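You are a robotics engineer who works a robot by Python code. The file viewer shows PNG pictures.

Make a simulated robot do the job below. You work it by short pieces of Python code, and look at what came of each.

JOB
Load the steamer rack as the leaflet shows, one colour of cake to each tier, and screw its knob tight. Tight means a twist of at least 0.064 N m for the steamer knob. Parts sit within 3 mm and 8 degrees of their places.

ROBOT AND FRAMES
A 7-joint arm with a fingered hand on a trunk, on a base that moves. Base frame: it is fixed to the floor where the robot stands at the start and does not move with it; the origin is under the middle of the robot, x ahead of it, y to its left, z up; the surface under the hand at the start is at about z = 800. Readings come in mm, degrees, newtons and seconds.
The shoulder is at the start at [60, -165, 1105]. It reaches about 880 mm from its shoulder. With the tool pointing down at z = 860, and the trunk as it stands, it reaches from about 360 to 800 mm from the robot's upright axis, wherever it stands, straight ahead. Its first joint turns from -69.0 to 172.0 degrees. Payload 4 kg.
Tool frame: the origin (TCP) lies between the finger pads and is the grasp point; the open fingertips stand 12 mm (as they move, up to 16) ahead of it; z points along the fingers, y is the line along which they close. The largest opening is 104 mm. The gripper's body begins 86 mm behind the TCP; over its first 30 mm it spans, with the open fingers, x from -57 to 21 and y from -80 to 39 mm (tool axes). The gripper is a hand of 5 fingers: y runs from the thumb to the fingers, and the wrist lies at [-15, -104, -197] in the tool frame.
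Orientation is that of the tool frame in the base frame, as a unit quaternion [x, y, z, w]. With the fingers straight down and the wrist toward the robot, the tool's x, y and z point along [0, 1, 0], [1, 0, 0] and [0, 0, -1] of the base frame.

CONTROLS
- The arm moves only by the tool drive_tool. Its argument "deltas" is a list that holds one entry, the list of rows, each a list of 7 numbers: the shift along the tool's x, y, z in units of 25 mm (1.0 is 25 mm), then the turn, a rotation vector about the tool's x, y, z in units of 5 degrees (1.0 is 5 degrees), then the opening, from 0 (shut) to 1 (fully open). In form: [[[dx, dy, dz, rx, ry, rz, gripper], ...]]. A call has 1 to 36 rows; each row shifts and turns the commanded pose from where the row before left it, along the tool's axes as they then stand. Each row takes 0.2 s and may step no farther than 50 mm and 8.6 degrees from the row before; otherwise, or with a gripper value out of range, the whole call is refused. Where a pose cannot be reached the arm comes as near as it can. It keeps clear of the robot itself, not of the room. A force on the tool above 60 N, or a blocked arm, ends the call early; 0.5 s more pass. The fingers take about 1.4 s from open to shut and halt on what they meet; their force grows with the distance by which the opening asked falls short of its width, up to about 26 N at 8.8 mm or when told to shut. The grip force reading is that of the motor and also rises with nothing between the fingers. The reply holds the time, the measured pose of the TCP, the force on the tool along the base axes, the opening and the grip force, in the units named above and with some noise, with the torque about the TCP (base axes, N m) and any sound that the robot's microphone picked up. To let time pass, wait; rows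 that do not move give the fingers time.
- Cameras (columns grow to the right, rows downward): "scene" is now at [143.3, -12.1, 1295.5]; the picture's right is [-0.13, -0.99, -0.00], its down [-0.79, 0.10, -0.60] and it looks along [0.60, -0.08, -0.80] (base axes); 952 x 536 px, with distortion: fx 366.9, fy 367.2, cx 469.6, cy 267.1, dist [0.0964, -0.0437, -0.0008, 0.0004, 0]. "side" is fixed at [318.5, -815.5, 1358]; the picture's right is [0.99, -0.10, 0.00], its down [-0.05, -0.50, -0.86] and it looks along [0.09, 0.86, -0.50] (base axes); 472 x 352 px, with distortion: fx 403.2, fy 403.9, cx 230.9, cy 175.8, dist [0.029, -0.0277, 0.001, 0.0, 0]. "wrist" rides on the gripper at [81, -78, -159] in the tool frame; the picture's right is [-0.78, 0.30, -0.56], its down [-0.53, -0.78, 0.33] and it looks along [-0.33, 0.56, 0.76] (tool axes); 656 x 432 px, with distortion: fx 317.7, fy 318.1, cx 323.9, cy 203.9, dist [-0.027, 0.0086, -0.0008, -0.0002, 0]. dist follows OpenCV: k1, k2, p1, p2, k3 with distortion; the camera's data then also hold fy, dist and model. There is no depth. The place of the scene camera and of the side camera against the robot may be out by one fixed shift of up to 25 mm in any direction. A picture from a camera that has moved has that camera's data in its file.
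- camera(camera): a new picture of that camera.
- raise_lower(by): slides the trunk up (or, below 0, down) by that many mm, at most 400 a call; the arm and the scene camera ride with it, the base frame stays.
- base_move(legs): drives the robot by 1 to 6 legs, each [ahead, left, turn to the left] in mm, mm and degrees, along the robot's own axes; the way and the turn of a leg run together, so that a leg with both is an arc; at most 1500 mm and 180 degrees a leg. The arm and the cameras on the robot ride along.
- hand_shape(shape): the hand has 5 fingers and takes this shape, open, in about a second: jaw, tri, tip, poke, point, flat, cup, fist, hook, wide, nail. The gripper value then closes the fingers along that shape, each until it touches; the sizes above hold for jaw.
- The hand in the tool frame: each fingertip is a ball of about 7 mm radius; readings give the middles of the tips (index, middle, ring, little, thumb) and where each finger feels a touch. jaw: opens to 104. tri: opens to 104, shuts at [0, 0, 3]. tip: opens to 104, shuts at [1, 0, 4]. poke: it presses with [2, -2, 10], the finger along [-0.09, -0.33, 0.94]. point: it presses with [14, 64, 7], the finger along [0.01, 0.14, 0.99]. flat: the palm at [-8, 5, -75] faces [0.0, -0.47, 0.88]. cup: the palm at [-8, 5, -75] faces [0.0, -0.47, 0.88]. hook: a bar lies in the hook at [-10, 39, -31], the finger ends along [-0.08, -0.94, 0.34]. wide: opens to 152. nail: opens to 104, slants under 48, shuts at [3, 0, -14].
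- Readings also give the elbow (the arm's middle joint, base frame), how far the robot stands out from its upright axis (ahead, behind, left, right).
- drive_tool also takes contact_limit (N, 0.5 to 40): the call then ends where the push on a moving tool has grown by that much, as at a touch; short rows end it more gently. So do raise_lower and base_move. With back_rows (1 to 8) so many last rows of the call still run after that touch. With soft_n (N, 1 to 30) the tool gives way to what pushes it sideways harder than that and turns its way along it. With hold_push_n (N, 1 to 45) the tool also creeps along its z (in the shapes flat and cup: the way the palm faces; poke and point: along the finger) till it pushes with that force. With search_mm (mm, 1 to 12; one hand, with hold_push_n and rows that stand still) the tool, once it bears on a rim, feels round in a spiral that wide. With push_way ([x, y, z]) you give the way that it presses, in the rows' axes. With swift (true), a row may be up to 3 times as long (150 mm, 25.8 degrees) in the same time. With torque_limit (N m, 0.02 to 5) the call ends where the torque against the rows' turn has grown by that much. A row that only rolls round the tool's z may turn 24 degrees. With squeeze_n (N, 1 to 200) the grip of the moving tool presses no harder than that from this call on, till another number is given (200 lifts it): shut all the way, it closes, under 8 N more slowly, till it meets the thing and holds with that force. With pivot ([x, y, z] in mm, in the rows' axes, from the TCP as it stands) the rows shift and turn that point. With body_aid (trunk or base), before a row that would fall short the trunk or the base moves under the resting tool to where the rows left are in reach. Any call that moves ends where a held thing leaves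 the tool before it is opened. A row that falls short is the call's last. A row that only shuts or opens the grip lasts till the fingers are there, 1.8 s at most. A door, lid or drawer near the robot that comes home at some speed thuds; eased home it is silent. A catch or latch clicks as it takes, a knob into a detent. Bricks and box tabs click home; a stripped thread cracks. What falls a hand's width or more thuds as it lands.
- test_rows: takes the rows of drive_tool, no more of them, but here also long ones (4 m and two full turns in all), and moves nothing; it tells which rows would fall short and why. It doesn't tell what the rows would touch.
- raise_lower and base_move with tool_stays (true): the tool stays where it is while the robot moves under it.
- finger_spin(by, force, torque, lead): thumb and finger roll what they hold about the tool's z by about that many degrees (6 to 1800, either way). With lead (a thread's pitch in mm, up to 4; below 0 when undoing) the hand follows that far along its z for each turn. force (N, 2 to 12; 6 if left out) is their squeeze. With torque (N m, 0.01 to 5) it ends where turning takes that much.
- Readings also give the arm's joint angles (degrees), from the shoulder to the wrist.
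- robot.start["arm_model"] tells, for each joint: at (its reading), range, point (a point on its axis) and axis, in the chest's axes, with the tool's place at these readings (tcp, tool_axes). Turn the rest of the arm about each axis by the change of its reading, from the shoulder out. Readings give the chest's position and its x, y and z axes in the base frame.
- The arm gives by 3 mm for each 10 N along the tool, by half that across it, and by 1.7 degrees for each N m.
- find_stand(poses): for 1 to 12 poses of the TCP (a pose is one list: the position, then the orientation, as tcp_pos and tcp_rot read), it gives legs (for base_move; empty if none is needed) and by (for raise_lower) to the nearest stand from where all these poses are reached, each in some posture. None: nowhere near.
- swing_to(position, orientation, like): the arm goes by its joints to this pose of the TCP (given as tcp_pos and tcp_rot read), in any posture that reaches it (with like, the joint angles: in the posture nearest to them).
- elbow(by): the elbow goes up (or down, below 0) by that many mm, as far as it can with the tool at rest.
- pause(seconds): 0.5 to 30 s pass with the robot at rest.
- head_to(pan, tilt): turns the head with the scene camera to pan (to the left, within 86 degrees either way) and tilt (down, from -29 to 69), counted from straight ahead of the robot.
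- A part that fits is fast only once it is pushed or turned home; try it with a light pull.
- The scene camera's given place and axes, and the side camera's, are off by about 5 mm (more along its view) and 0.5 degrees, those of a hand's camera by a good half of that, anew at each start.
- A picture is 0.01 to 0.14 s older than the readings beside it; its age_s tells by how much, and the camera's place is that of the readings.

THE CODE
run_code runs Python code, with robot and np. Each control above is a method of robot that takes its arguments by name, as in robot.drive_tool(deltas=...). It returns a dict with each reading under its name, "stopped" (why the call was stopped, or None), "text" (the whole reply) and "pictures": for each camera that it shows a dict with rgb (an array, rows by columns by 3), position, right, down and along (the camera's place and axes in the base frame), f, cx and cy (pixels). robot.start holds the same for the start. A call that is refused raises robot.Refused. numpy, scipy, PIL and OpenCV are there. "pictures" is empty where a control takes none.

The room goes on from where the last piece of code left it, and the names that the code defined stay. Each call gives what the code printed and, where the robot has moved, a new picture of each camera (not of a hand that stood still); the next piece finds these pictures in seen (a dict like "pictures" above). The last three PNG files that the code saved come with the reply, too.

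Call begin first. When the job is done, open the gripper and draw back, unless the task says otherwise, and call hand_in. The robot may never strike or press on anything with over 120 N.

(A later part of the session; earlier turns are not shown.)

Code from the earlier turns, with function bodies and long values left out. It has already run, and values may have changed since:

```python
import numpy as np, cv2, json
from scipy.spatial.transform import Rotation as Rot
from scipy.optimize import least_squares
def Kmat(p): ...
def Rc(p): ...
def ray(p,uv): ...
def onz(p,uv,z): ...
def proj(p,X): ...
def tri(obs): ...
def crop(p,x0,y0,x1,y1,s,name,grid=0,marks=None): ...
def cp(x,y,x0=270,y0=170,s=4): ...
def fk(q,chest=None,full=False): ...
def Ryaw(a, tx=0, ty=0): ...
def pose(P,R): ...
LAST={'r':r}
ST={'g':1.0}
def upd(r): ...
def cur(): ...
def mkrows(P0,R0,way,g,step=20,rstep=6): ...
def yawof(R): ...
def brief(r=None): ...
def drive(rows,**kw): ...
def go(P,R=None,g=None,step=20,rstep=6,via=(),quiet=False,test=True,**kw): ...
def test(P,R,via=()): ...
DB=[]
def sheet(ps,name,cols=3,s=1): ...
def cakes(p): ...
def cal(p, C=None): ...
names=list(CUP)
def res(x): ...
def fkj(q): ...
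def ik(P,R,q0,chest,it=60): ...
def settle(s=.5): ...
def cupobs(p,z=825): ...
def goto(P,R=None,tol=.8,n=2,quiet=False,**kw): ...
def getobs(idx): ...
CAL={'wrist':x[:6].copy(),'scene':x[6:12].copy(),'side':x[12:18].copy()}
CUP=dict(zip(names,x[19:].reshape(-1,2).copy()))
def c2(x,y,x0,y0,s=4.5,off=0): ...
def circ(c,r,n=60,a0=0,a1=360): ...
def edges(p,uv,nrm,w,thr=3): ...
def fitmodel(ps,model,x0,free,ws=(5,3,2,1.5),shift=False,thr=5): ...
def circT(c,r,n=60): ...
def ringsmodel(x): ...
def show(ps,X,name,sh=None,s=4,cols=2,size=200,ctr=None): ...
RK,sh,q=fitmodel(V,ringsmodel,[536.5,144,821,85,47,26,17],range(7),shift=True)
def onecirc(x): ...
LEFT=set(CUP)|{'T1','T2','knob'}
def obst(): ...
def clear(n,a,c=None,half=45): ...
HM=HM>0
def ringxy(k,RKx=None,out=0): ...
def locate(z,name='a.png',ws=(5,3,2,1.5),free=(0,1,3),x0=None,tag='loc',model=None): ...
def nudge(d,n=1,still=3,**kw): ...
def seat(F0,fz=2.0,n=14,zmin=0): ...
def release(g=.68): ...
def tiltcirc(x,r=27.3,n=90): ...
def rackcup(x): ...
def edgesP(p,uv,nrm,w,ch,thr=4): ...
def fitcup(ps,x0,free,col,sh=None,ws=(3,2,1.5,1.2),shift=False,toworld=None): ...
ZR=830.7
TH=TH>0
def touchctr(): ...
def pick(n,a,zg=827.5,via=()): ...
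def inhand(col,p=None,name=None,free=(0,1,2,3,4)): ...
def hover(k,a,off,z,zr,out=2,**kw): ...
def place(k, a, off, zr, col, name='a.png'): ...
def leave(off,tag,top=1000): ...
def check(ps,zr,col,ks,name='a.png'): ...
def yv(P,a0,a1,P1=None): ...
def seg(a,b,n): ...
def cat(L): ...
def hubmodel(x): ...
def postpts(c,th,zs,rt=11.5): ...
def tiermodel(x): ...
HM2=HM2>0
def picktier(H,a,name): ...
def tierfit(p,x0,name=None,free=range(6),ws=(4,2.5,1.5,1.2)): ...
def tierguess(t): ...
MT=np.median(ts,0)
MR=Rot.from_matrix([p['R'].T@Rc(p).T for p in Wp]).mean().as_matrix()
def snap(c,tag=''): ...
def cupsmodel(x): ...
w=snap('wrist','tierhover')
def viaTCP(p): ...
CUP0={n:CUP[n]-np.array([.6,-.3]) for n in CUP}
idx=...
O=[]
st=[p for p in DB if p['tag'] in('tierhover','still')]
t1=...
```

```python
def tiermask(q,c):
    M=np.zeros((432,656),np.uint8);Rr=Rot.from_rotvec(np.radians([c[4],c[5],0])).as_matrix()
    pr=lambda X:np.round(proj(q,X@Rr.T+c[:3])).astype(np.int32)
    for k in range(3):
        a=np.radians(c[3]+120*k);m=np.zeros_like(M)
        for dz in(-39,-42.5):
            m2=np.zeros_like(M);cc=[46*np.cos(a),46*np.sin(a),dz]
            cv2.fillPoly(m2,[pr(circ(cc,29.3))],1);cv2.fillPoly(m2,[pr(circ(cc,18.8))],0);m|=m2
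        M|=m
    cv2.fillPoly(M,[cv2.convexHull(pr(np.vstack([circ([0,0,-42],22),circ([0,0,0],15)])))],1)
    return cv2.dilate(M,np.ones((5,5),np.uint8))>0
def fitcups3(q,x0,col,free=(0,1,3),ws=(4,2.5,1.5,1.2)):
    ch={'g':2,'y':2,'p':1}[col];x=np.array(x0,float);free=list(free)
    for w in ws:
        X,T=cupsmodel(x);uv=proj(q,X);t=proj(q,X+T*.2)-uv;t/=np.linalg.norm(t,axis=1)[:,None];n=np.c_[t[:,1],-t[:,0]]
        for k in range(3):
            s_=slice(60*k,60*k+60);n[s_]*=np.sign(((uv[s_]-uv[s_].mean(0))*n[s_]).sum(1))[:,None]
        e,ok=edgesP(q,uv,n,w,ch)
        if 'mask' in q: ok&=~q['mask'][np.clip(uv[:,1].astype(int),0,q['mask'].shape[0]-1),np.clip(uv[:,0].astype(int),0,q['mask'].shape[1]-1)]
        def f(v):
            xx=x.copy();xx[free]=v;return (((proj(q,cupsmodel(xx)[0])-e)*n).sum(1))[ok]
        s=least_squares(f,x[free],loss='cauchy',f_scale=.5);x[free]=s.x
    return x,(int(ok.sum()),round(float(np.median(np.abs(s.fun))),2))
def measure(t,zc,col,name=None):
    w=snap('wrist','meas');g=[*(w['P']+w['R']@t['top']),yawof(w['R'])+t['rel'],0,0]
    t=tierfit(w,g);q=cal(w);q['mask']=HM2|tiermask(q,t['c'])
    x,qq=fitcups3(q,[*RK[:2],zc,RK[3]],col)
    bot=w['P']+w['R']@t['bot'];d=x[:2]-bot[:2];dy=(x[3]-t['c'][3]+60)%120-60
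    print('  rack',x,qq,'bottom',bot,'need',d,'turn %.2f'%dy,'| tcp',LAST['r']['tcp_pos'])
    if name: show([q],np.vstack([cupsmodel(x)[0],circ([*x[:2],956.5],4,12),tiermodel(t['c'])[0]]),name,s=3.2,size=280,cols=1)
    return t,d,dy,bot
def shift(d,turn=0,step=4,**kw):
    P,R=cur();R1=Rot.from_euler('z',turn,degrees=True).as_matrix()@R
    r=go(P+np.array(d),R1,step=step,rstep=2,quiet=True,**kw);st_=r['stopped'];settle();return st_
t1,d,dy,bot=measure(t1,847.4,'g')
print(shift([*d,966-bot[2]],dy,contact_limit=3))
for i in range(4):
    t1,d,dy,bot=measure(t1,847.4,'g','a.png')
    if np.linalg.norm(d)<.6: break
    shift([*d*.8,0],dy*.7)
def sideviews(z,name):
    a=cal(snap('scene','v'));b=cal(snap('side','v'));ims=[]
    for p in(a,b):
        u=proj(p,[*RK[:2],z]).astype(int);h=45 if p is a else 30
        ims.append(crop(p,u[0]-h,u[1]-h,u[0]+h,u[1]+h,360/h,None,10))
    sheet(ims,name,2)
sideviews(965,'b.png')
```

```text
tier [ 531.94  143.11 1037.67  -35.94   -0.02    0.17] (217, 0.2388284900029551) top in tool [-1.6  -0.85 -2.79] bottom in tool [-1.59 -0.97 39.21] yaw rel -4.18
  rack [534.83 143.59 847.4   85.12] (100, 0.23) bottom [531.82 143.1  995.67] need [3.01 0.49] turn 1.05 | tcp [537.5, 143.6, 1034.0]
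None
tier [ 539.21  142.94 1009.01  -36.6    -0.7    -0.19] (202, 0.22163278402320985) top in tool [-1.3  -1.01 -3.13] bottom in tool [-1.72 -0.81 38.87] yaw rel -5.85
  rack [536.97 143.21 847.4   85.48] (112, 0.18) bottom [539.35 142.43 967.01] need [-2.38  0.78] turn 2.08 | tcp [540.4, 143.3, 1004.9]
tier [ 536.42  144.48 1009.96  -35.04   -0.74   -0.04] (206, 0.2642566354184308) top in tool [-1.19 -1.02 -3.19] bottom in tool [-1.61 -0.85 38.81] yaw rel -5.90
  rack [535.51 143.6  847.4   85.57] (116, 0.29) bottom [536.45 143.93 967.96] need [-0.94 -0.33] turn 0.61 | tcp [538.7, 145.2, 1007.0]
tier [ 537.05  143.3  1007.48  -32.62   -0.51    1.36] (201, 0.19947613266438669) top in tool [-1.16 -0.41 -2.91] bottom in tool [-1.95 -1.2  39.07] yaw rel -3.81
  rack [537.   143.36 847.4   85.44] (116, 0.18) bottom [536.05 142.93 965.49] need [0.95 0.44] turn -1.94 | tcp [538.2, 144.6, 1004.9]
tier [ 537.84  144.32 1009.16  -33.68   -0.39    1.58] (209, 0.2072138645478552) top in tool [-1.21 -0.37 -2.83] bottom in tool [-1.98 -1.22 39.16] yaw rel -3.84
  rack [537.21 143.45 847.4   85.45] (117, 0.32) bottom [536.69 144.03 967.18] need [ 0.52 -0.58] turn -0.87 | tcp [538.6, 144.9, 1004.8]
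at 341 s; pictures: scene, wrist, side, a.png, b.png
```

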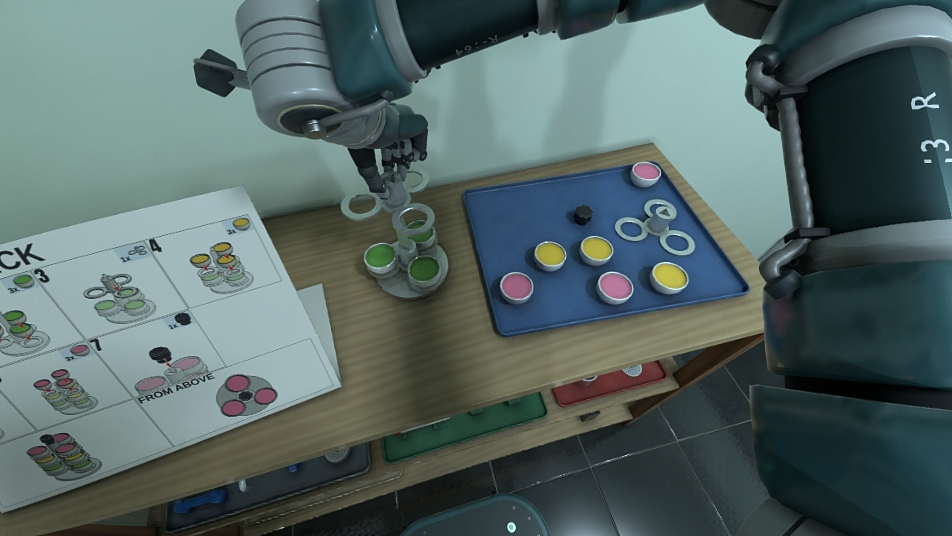

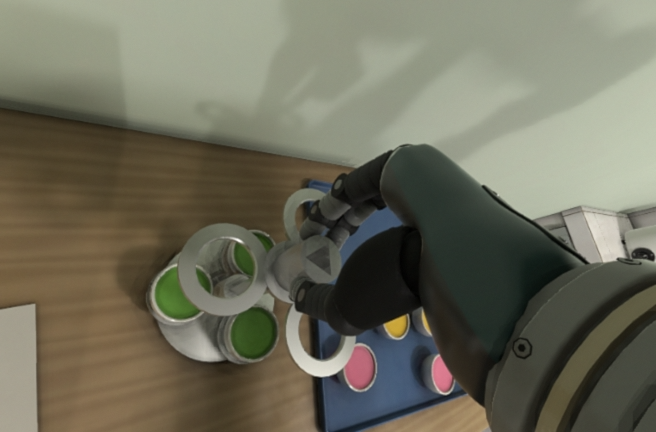

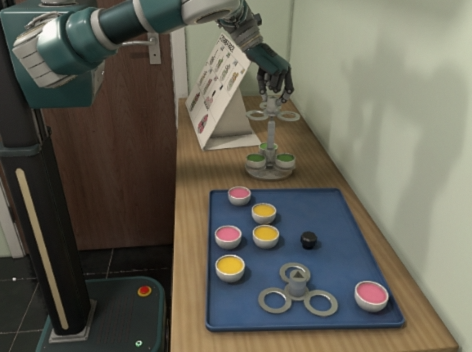

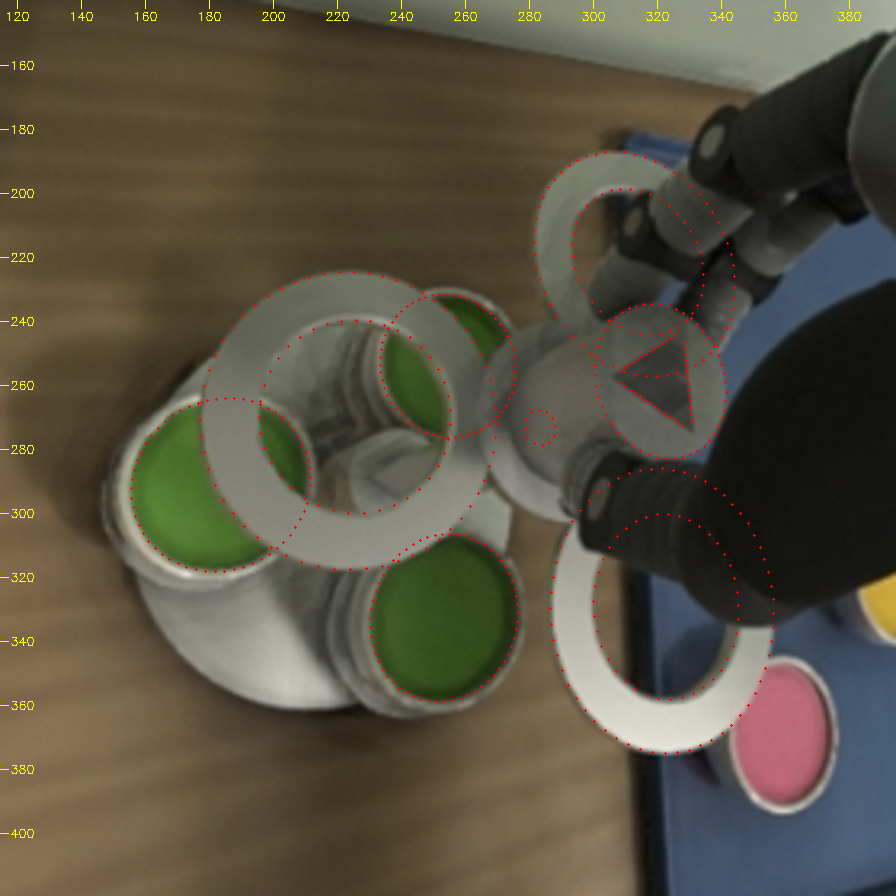

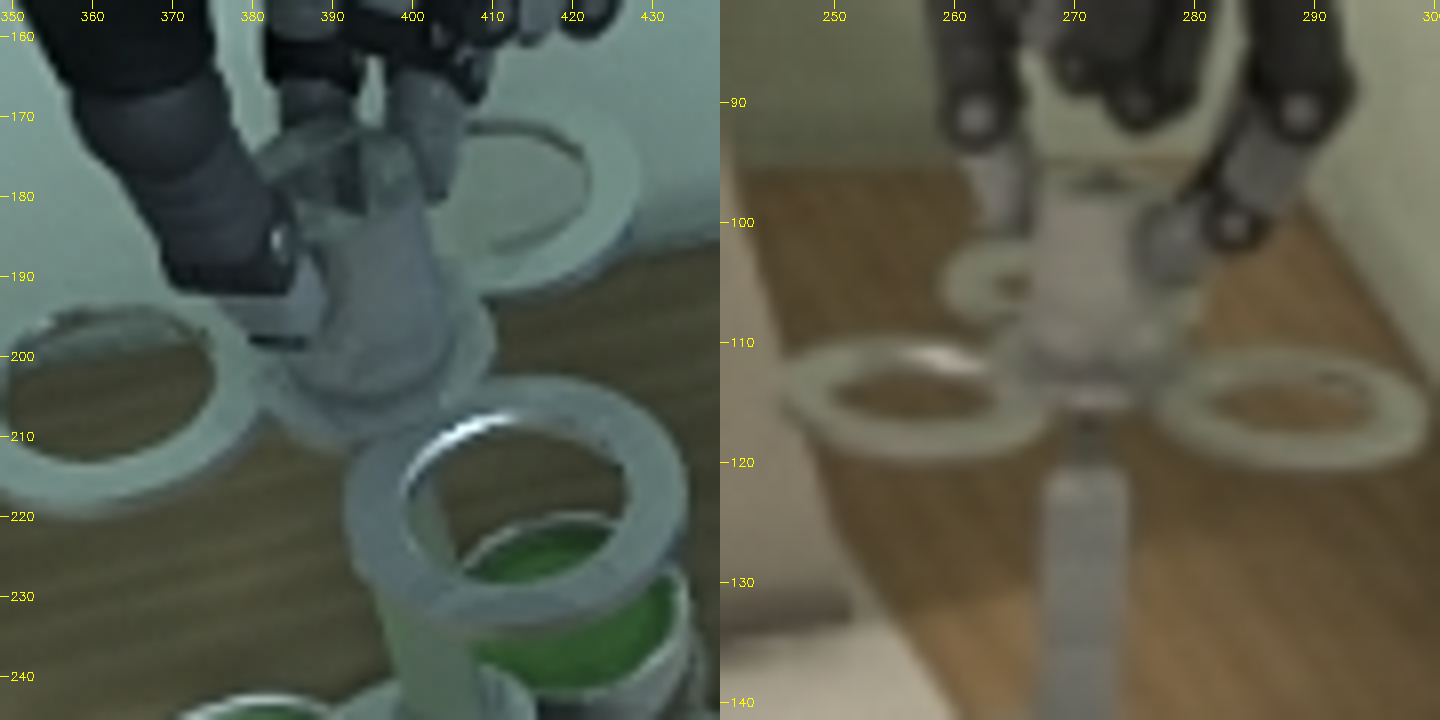

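```python
shift([0,0,0],-1.0)
F0=np.array(settle(1)['mean force']);print(F0)
t1,d,dy,bot=measure(t1,847.4,'g')
s_=shift([*d*.5,-7],step=1.5,contact_limit=2.5)
t1,d,dy,bot=measure(t1,847.4,'g')
s_=shift([*d*.5,-10],step=1,contact_limit=2.5);print(s_,np.array(LAST['r']['mean force'])-F0)
t1,d,dy,bot=measure(t1,847.4,'g','a.png')
if not s_:
    s_=shift([0,0,-15],step=1,contact_limit=2.5);print(s_,np.array(LAST['r']['mean force'])-F0)
    t1,d,dy,bot=measure(t1,847.4,'g','a.png')
sideviews(955,'b.png')
```

```text
[-0.03 -0.07 -1.58]
tier [ 536.53  144.38 1009.19  -37.04   -0.73    1.24] (213, 0.24394382962126215) top in tool [-0.97 -0.57 -2.97] bottom in tool [-2.03 -1.29 39.01] yaw rel -5.44
  rack [536.16 143.74 847.4   85.44] (113, 0.27) bottom [535.62 143.84 967.2 ] need [ 0.54 -0.1 ] turn 2.48 | tcp [539.0, 145.0, 1005.7]
tier [ 535.56  144.14 1001.16  -35.99   -1.22    0.64] (215, 0.24526155343774936) top in tool [-1.28 -0.63 -2.5 ] bottom in tool [-2.42 -0.76 39.49] yaw rel -4.48
  rack [535.39 144.18 847.4   85.41] (117, 0.2) bottom [535.1  143.25 959.17] need [0.29 0.93] turn 1.40 | tcp [537.7, 144.2, 996.9]
None [0.32 0.21 0.05]
tier [536.42 143.38 991.47 -36.43  -0.16  -0.46] (210, 0.21570538962936814) top in tool [-1.68 -0.81 -2.91] bottom in tool [-1.75 -0.78 39.09] yaw rel -4.86
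  rack [537.21 143.31 847.4   85.39] (107, 0.22) bottom [536.76 143.27 949.47] need [0.44 0.04] turn 1.82 | tcp [538.3, 143.9, 989.4]
None [-0.04  0.16 -0.15]
tier [536.28 144.62 976.22 -36.32  -0.19  -0.09] (215, 0.23151456178784485) top in tool [-1.52 -0.71 -2.99] bottom in tool [-1.68 -0.86 39.01] yaw rel -4.74
  rack [535.74 144.56 847.4   85.25] (103, 0.2) bottom [536.35 144.47 934.22] need [-0.62  0.08] turn 1.58 | tcp [538.5, 144.4, 972.7]
at 352 s; pictures: scene, wrist, side, a.png, b.png
```

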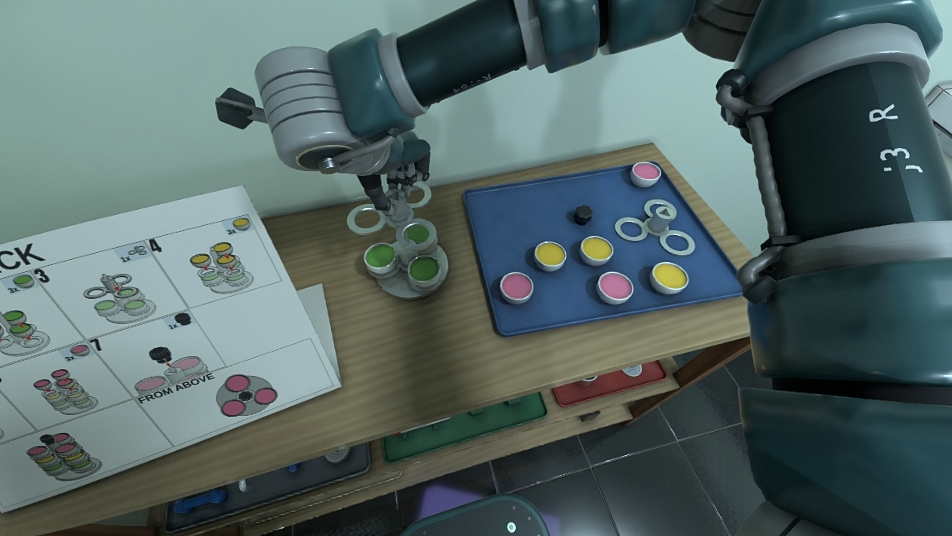

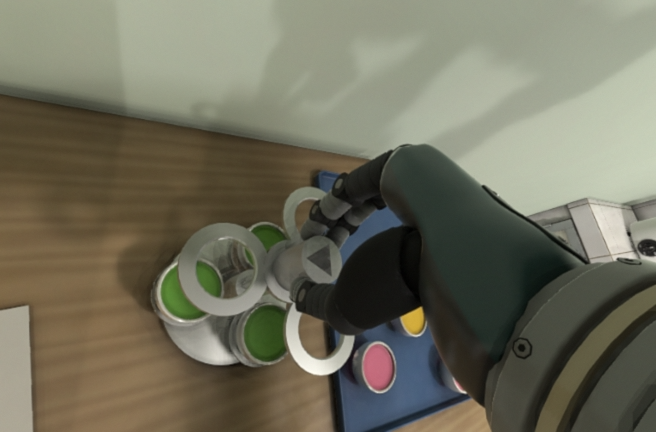

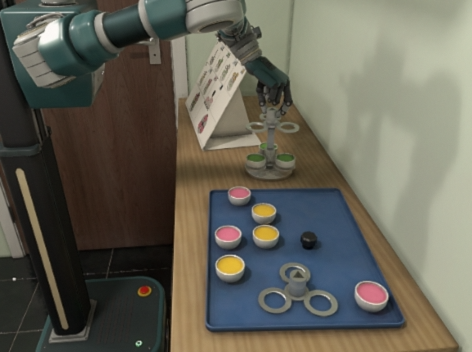

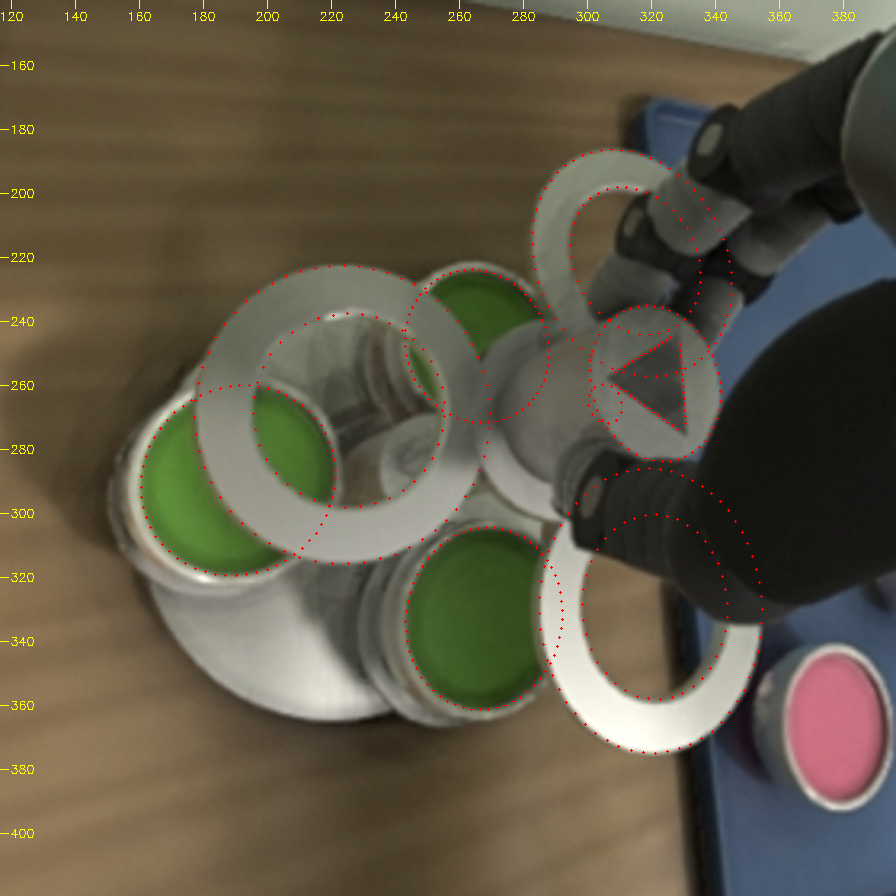

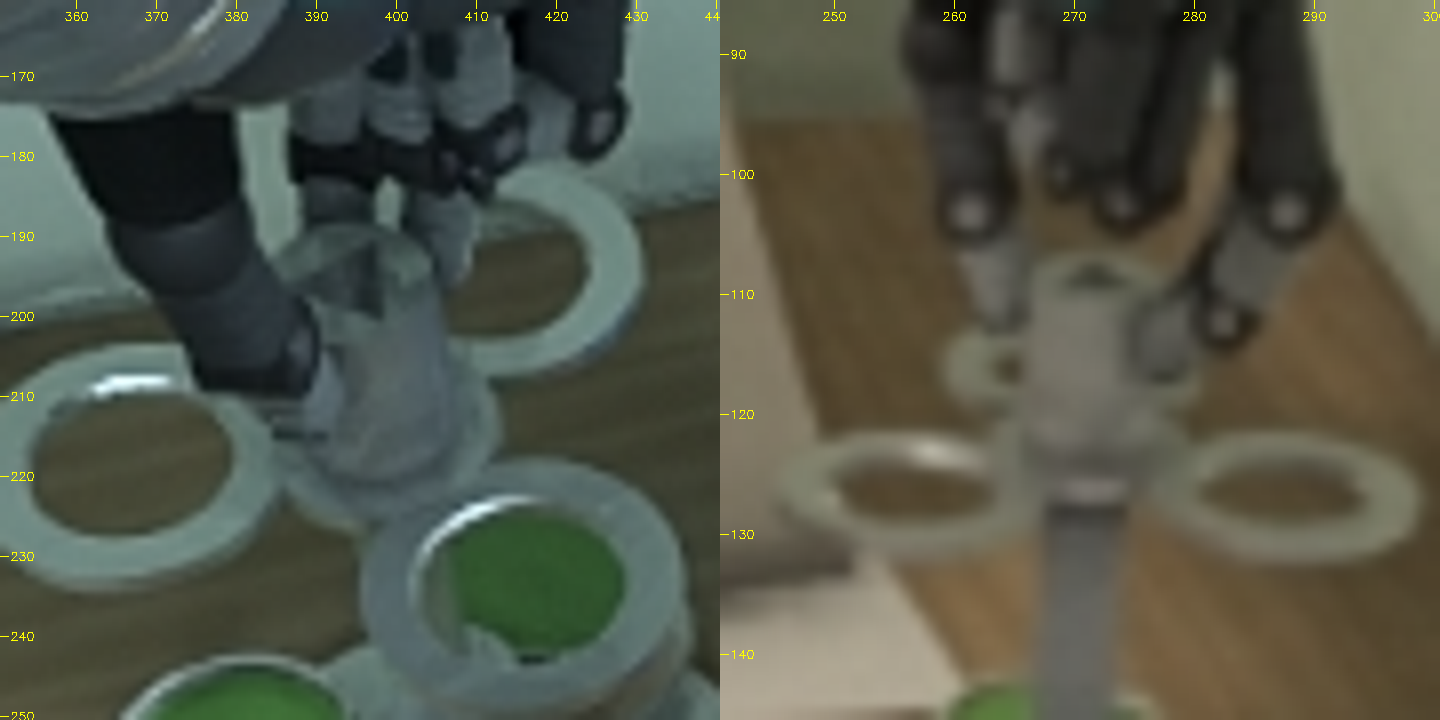

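```python
def slide(zend,F0,stepmm=12):
    for i in range(14):
        F=np.array(LAST['r']['mean force'])-F0;P=cur()[0]
        lat=-0*F[:2]+np.clip(F[:2]*.5,-.8,.8)*(np.linalg.norm(F[:2])>.5)
        dz=min(stepmm,max(P[2]-zend-3,3))
        s_=shift([*lat,-dz],step=2 if P[2]-zend>16 else 1,contact_limit=3)
        F=np.array(LAST['r']['mean force'])-F0;print(cur()[0],F,LAST['r']['torque'],'STOP' if s_ else '')
        if (s_ or F[2]>2.2): return True
        if cur()[0][2]<zend-6: return False
slide(901,F0)
print(LAST['r']['touch'])
t1,d,dy,bot=measure(t1,847.4,'g','a.png')
sideviews(890,'b.png')
```

```text
[538.7 145.3 961.4] [-0.06  0.51  0.04] [-0.01, 0.01, 0.01] 
[539.  144.7 950.8] [-0.84  0.77  0.45] [0.02, 0.0, -0.03] 
[538.3 145.3 938.3] [-0.03 -0.36  0.24] [0.0, 0.01, 0.03] 
[538.4 145.2 926.1] [-0.14 -0.07 -0.15] [-0.01, 0.01, 0.03] 
[537.3 145.3 915.3] [-0.36  0.28  0.09] [0.03, -0.02, 0.01] 
[538.3 143.6 902.9] [-0.27  1.52  0.23] [0.01, 0.01, -0.01] 
[537.9 145.7 903.1] [-0.35 -0.14  0.84] [-0.03, -0.03, -0.01] STOP
[[5.7, 11.7, 3.5], [-7.3, 13.1, 4.2], None, None, [0.3, -15.2, 2.6]]
tier [535.13 142.26 905.11 -35.78   0.13   0.1 ] (197, 0.2639996724602623) top in tool [-2.45 -0.61 -3.17] bottom in tool [-2.55 -0.92 38.83] yaw rel -4.24
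  rack [536.18 142.99 847.4   84.7 ] (25, 0.15) bottom [535.06 142.35 863.11] need [1.12 0.64] turn 0.48 | tcp [537.9, 145.7, 903.1]
at 368 s; pictures: scene, wrist, side, a.png, b.png
```

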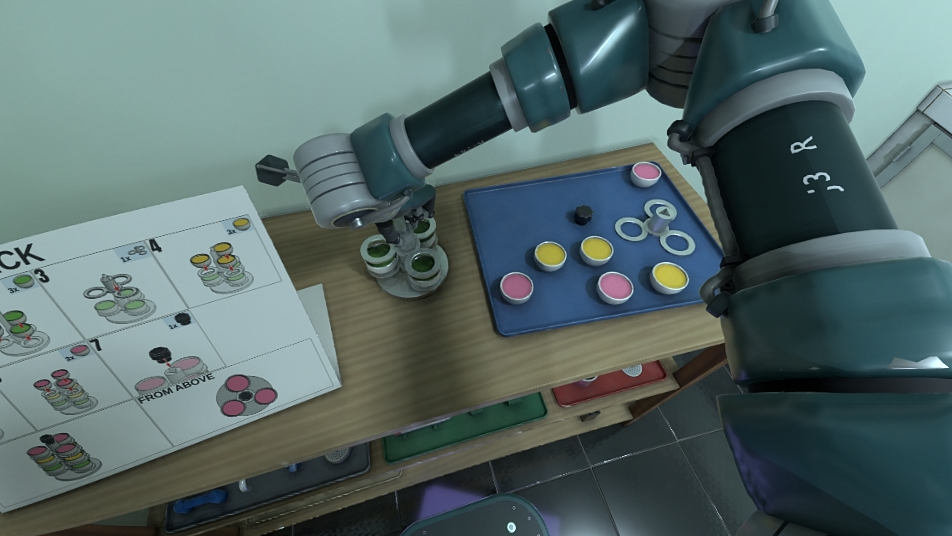

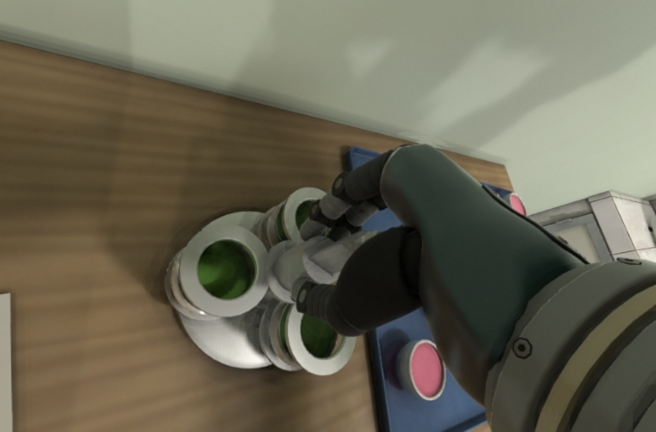

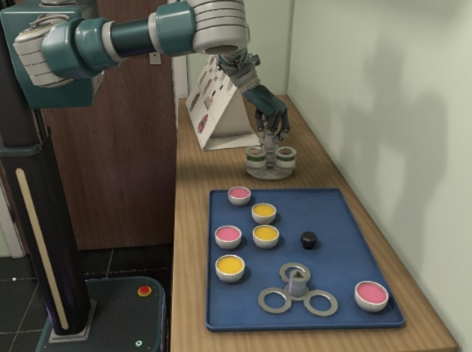

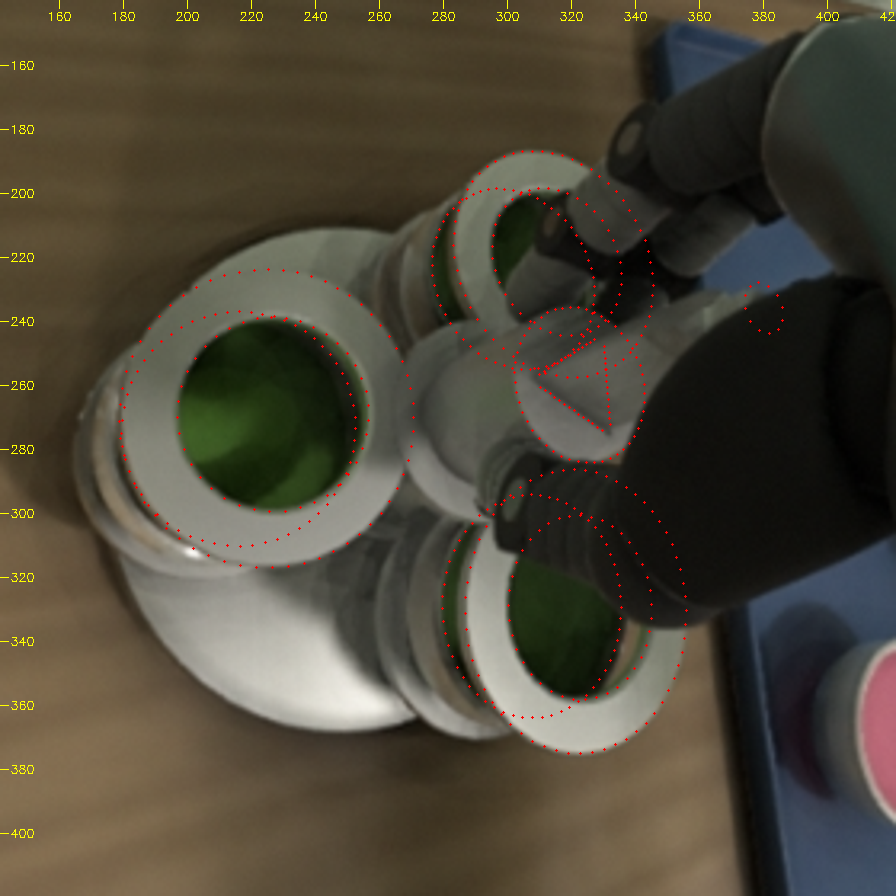

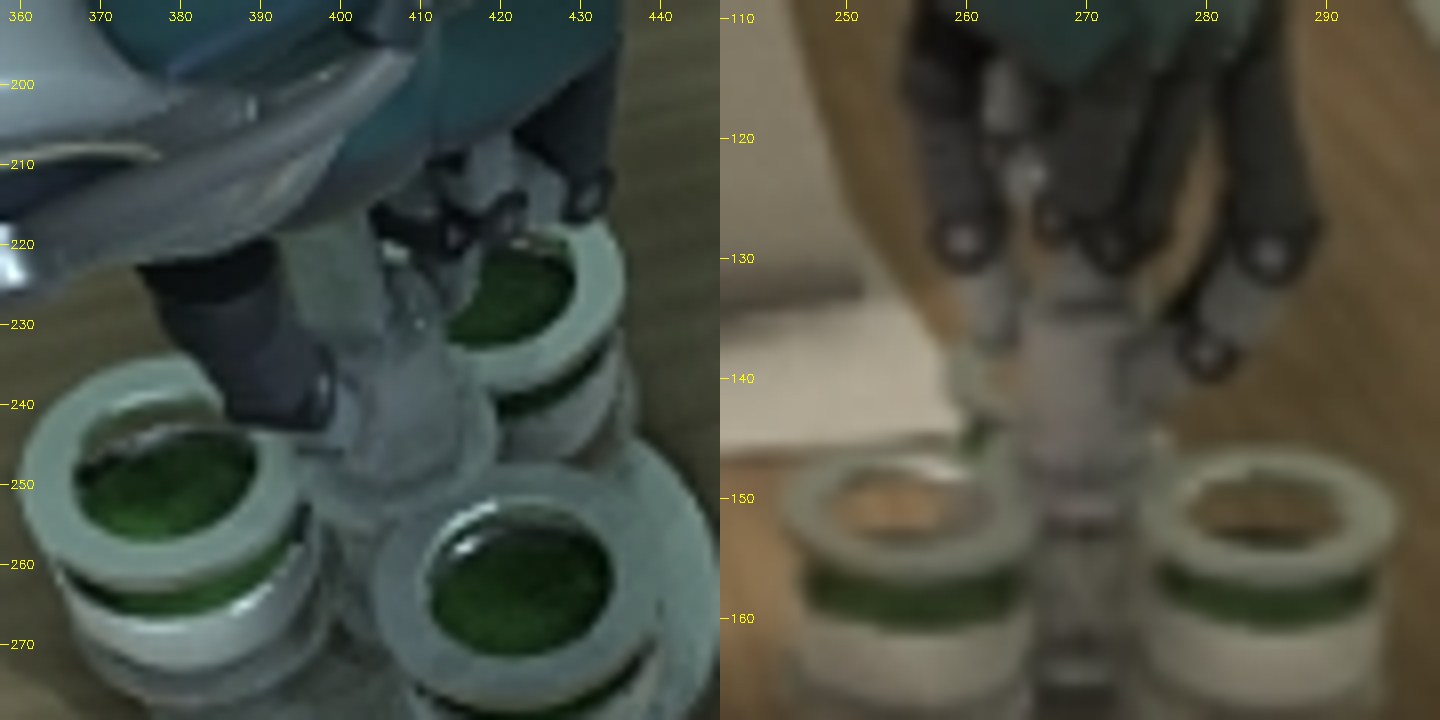

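```python
for i in range(4):
    r=nudge([0,0,-.8],still=1);F=np.array(r['mean force'])-F0;print(cur()[0],F)
    if F[2]>2.5: break
release(.52)
P,R=cur()
goto(P+[0,0,50],step=5,contact_limit=3,n=0,quiet=True);ps=[snap('wrist','t1a')]
goto(P+[0,0,100],step=8,n=0);ps.append(snap('wrist','t1b'))
goto([470,30,1000],Ryaw(-10),n=0);ps.append(snap('wrist','t1c'))
VT=[cal(p) for p in ps]
for v in VT: v['mask']=HM
R2,sh,q=fitmodel(VT,ringsmodel,[*RK[:2],865.5,*RK[3:]],[0,1,2,3],ws=(4,2.5,1.5),shift=True);print(R2,sh,q)
show(VT,ringsmodel(R2)[0],'a.png',sh,s=2.5,cols=3,size=240)
sideviews(880,'b.png')
```

```text
[538.  145.7 902.8] [-0.51  0.57  2.3 ]
[538.3 145.6 902.6] [-0.49  0.42  4.42]
released 52.4 None [0.67, -0.07, -0.04] [538.5, 145.5, 904.2]
P [537.3, 146.4, 1004.5] yaw -31.6 err [-1.2  0.9  0.3] F [0.04, -0.3, 0.25] w 52.4 q [114, 21, -110, 107, -106, 89, -64] elb [359.5, -110.3, 1282.8]
P [471.1, 30.6, 999.3] yaw -10.3 err [ 1.1  0.6 -0.7] F [0.42, -0.07, -0.55] w 52.4 q [119, 52, -115, 131, -116, 77, -87] elb [259.5, -260.1, 1264.6]
[536.56 142.98 866.47  83.49  46.05  29.15  19.  ] [[-0.11  0.35]
 [-0.01  1.34]
 [ 0.33 -1.3 ]] (658, 0.2697620570351424)
at 382 s; pictures: scene, wrist, side, a.png, b.png
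```

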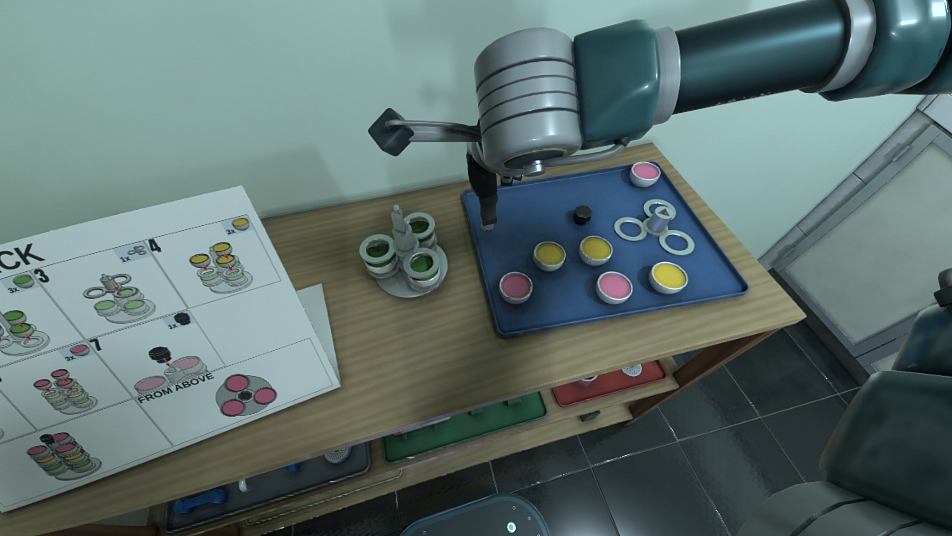

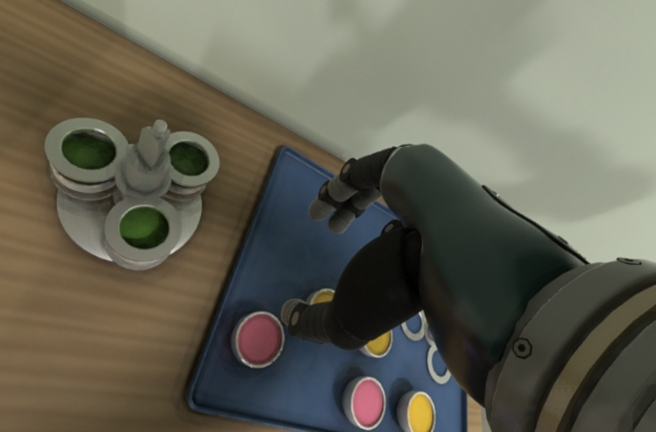

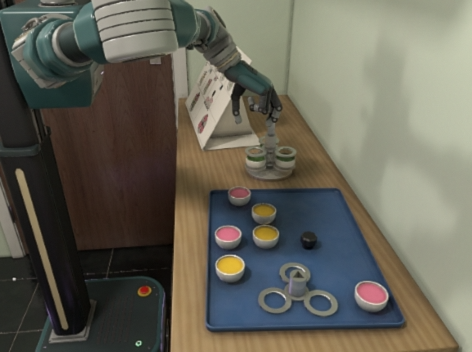

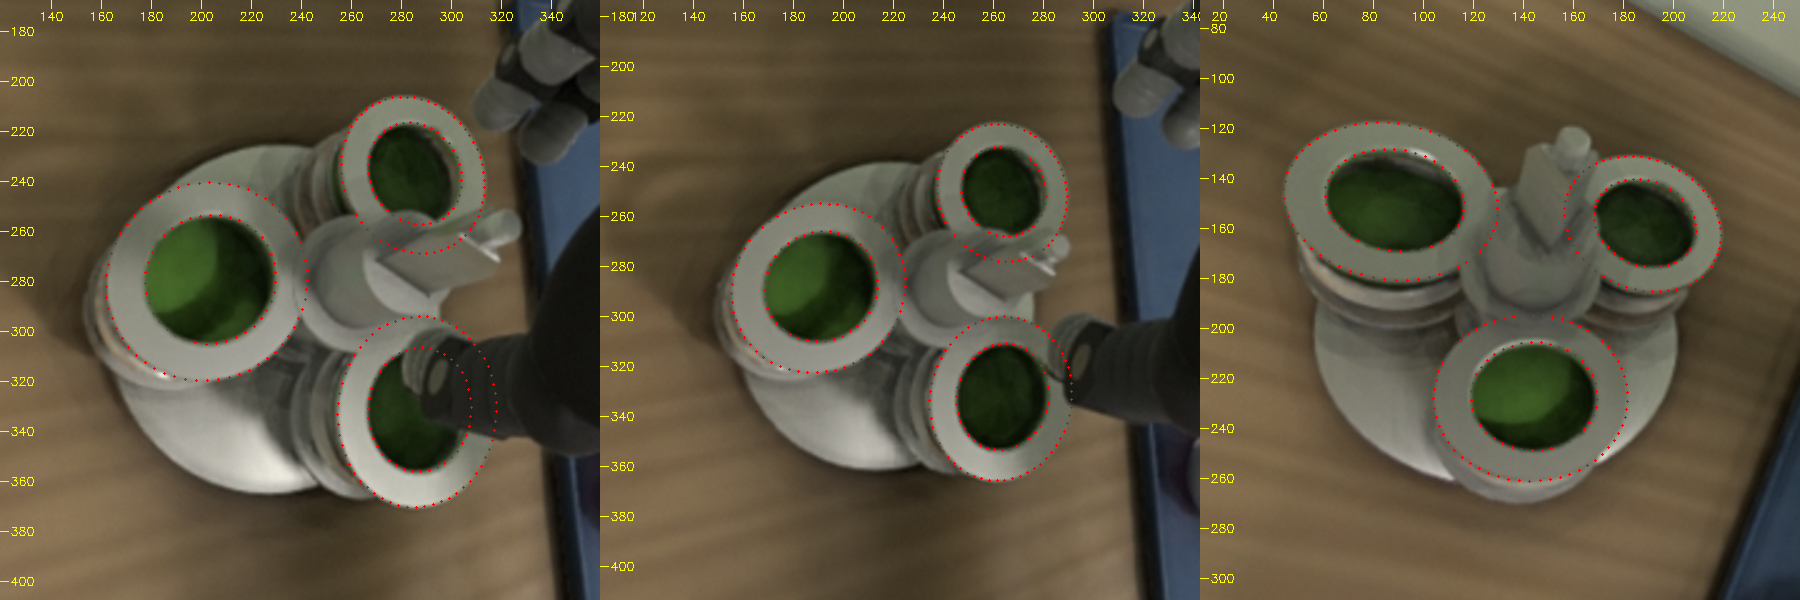

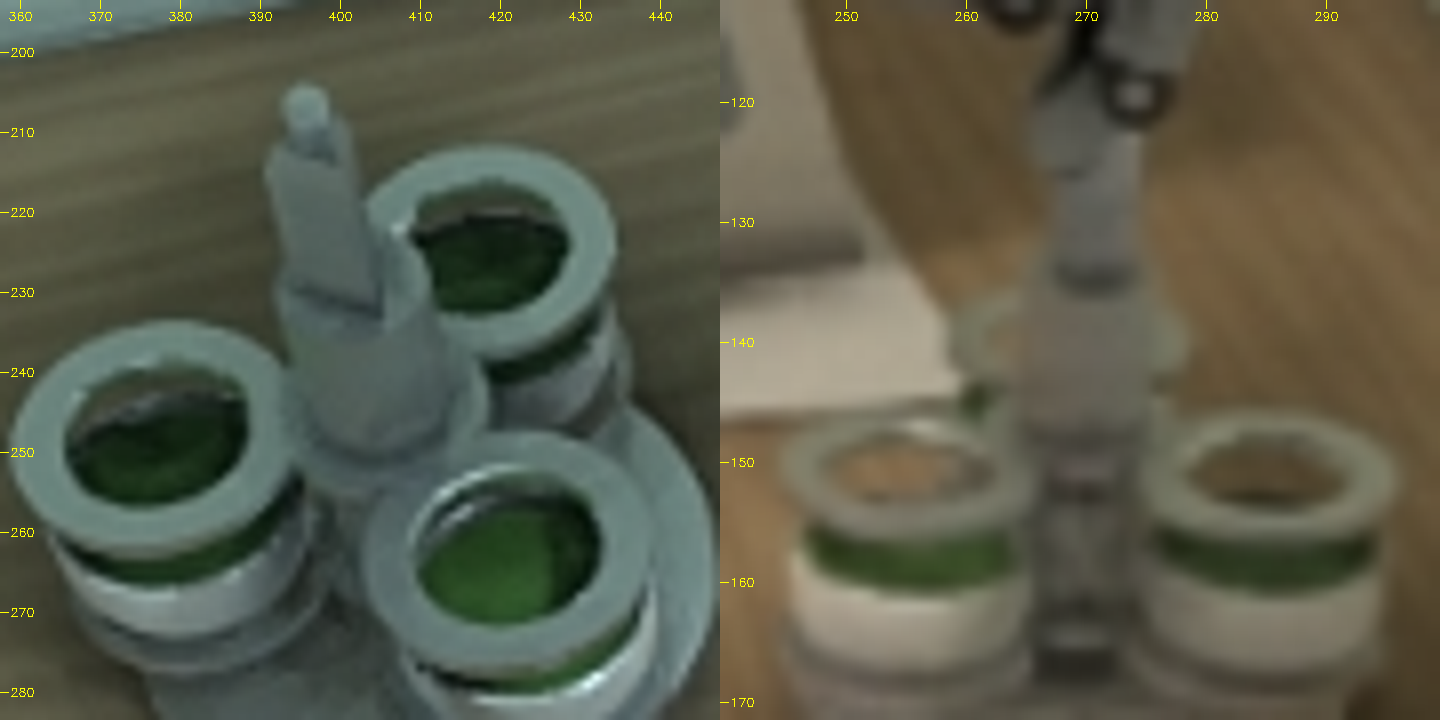

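```python
RK0=RK.copy();RK[:4]=[536.6,143.4,866.2,84.0]
for n in CUP:
    if n in LEFT: print(n,[(a,round(clear(n,a))) for a in range(-70,30,10)])
def campose():
    p=snap('wrist','pose');return p['P'],p['R']
def camgo(P,R,n=2,tol=.8,**kw):
    # go until the camera-derived tool pose is at P
    for i in range(n+1):
        Pc,Rc_=campose();d=np.array(P)-Pc
        if i and np.linalg.norm(d[:2])<tol and abs(d[2])<2: break
        if i==n+1: break
        P0,R0=cur();r=go(P0+d*(1 if i==0 else .8),R,quiet=True,**kw);s_=r['stopped'];settle()
        if s_ or 'out of reach' in r['text']: brief(r);return False
    return True
def pick(n,a,zg=827.,via=()):
    R=Ryaw(a);print('clearance',clear(n,a))
    if not goto([*CUP[n],870],R,g=.70,via=via,n=0): return False
    w=snap('wrist','pre');q=cal(w);q['mask']=TH
    c,_,qq,X=fitcup([q],[*CUP[n],ZR,0,0,24.45],[0,1],n[0],ws=(5,3,1.5));print('cup',c[:2],'vs',CUP[n],qq)
    if np.linalg.norm(c[:2]-CUP[n])>4 or qq[0]<50: print('cup not where expected');return False
    xy=c[:2]+(R@[.7,.7,0])[:2]
    if not camgo([*xy,843],R,step=8,n=1): return False
    if not camgo([*xy,zg],R,step=4,contact_limit=3,n=1,tol=1.2): return False
    ST['g']=0.;r=drive([[0,0,0,0,0,0,0.]],squeeze_n=6);r=settle(1)
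    print('grip',r['grip_width'],r['grasp_force'],r.get('touch'),r['tcp_pos'],campose()[0])
    if touchctr() is None or not 43<r['grip_width']<55: print('odd grip');return False
    go(cur()[0]+[0,0,40],step=6,quiet=True);r=settle(1);print('lifted',r['mean force'],r['grip_width'],touchctr())
    LEFT.discard(n);return True
ok=pick('y1',-20,via=[([480,-80,930],Ryaw(-20))])
if ok:
    ih=inhand('y',name='b.png')
    P0=cur()[0]
    hover(2,35,ih[0],1005,RK[2],out=4,via=[([P0[0],P0[1],930],Ryaw(-20)),([500,0,1005],Ryaw(5))],step=15,rstep=5,n=0)
    xx=locate(RK[2]);ih2=inhand('y')
```

```text
p1 [(-70, 80), (-60, 72), (-50, 65), (-40, 59), (-30, 54), (-20, 52), (-10, 53), (0, 56), (10, 62), (20, 68)]
y1 [(-70, 0), (-60, 4), (-50, 5), (-40, 10), (-30, 17), (-20, 25), (-10, 33), (0, 42), (10, 41), (20, 35)]
y2 [(-70, 8), (-60, 16), (-50, 21), (-40, 12), (-30, 3), (-20, -4), (-10, -8), (0, -8), (10, -5), (20, 2)]
p2 [(-70, 3), (-60, 4), (-50, 3), (-40, 4), (-30, 9), (-20, 16), (-10, 24), (0, 33), (10, 41), (20, 49)]
p3 [(-70, 8), (-60, 14), (-50, 12), (-40, 3), (-30, -4), (-20, -9), (-10, -9), (0, -9), (10, -9), (20, -5)]
y3 [(-70, 14), (-60, 22), (-50, 30), (-40, 39), (-30, 47), (-20, 52), (-10, 52), (0, 49), (10, 42), (20, 36)]
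clearance 24.613758105803242
P [479.4, -93.5, 870.6] yaw -19.8 err [-0.38  1.    0.6 ] F [0.55, 0.08, 0.21] w 70.0 q [101, 69, -123, 126, -140, 67, -86] elb [198.8, -313.7, 1182.0]
cup [479.46 -94.48] vs [479.78 -94.5 ] (92, 0.24)
grip 48.3 5.5 [[6.0, 25.8, 4.4], [-8.4, 26.6, 3.9], None, None, [-0.7, -25.8, 3.6]] [479.3, -93.0, 826.9] [480.82 -94.06 827.64]
lifted [-0.07, -0.11, -0.42] 48.3 [-1.35  0.98]
in hand: level fit [-0.66  0.16 -3.3 ] (61, 0.11) free fit [-0.63 -0.07 -4.1   0.1  -2.27] (62, 0.08)
P [577.4, 114.3, 1002.7] yaw 34.9 err [ 0.86 -0.16 -2.3 ] F [-0.09, 0.23, -0.44] w 47.5 q [108, 42, -108, 104, -97, 49, -148] elb [315.0, -215.5, 1241.2]
fit [537.29 142.72 866.2   83.51] (260, 0.25573993651254756)
in hand: level fit [ 0.13 -0.08 -3.3 ] (63, 0.29) free fit [-1.31  1.8   0.25 -2.47 -1.21] (67, 0.09)
at 399 s; pictures: scene, wrist, side, b.png, a.png
```

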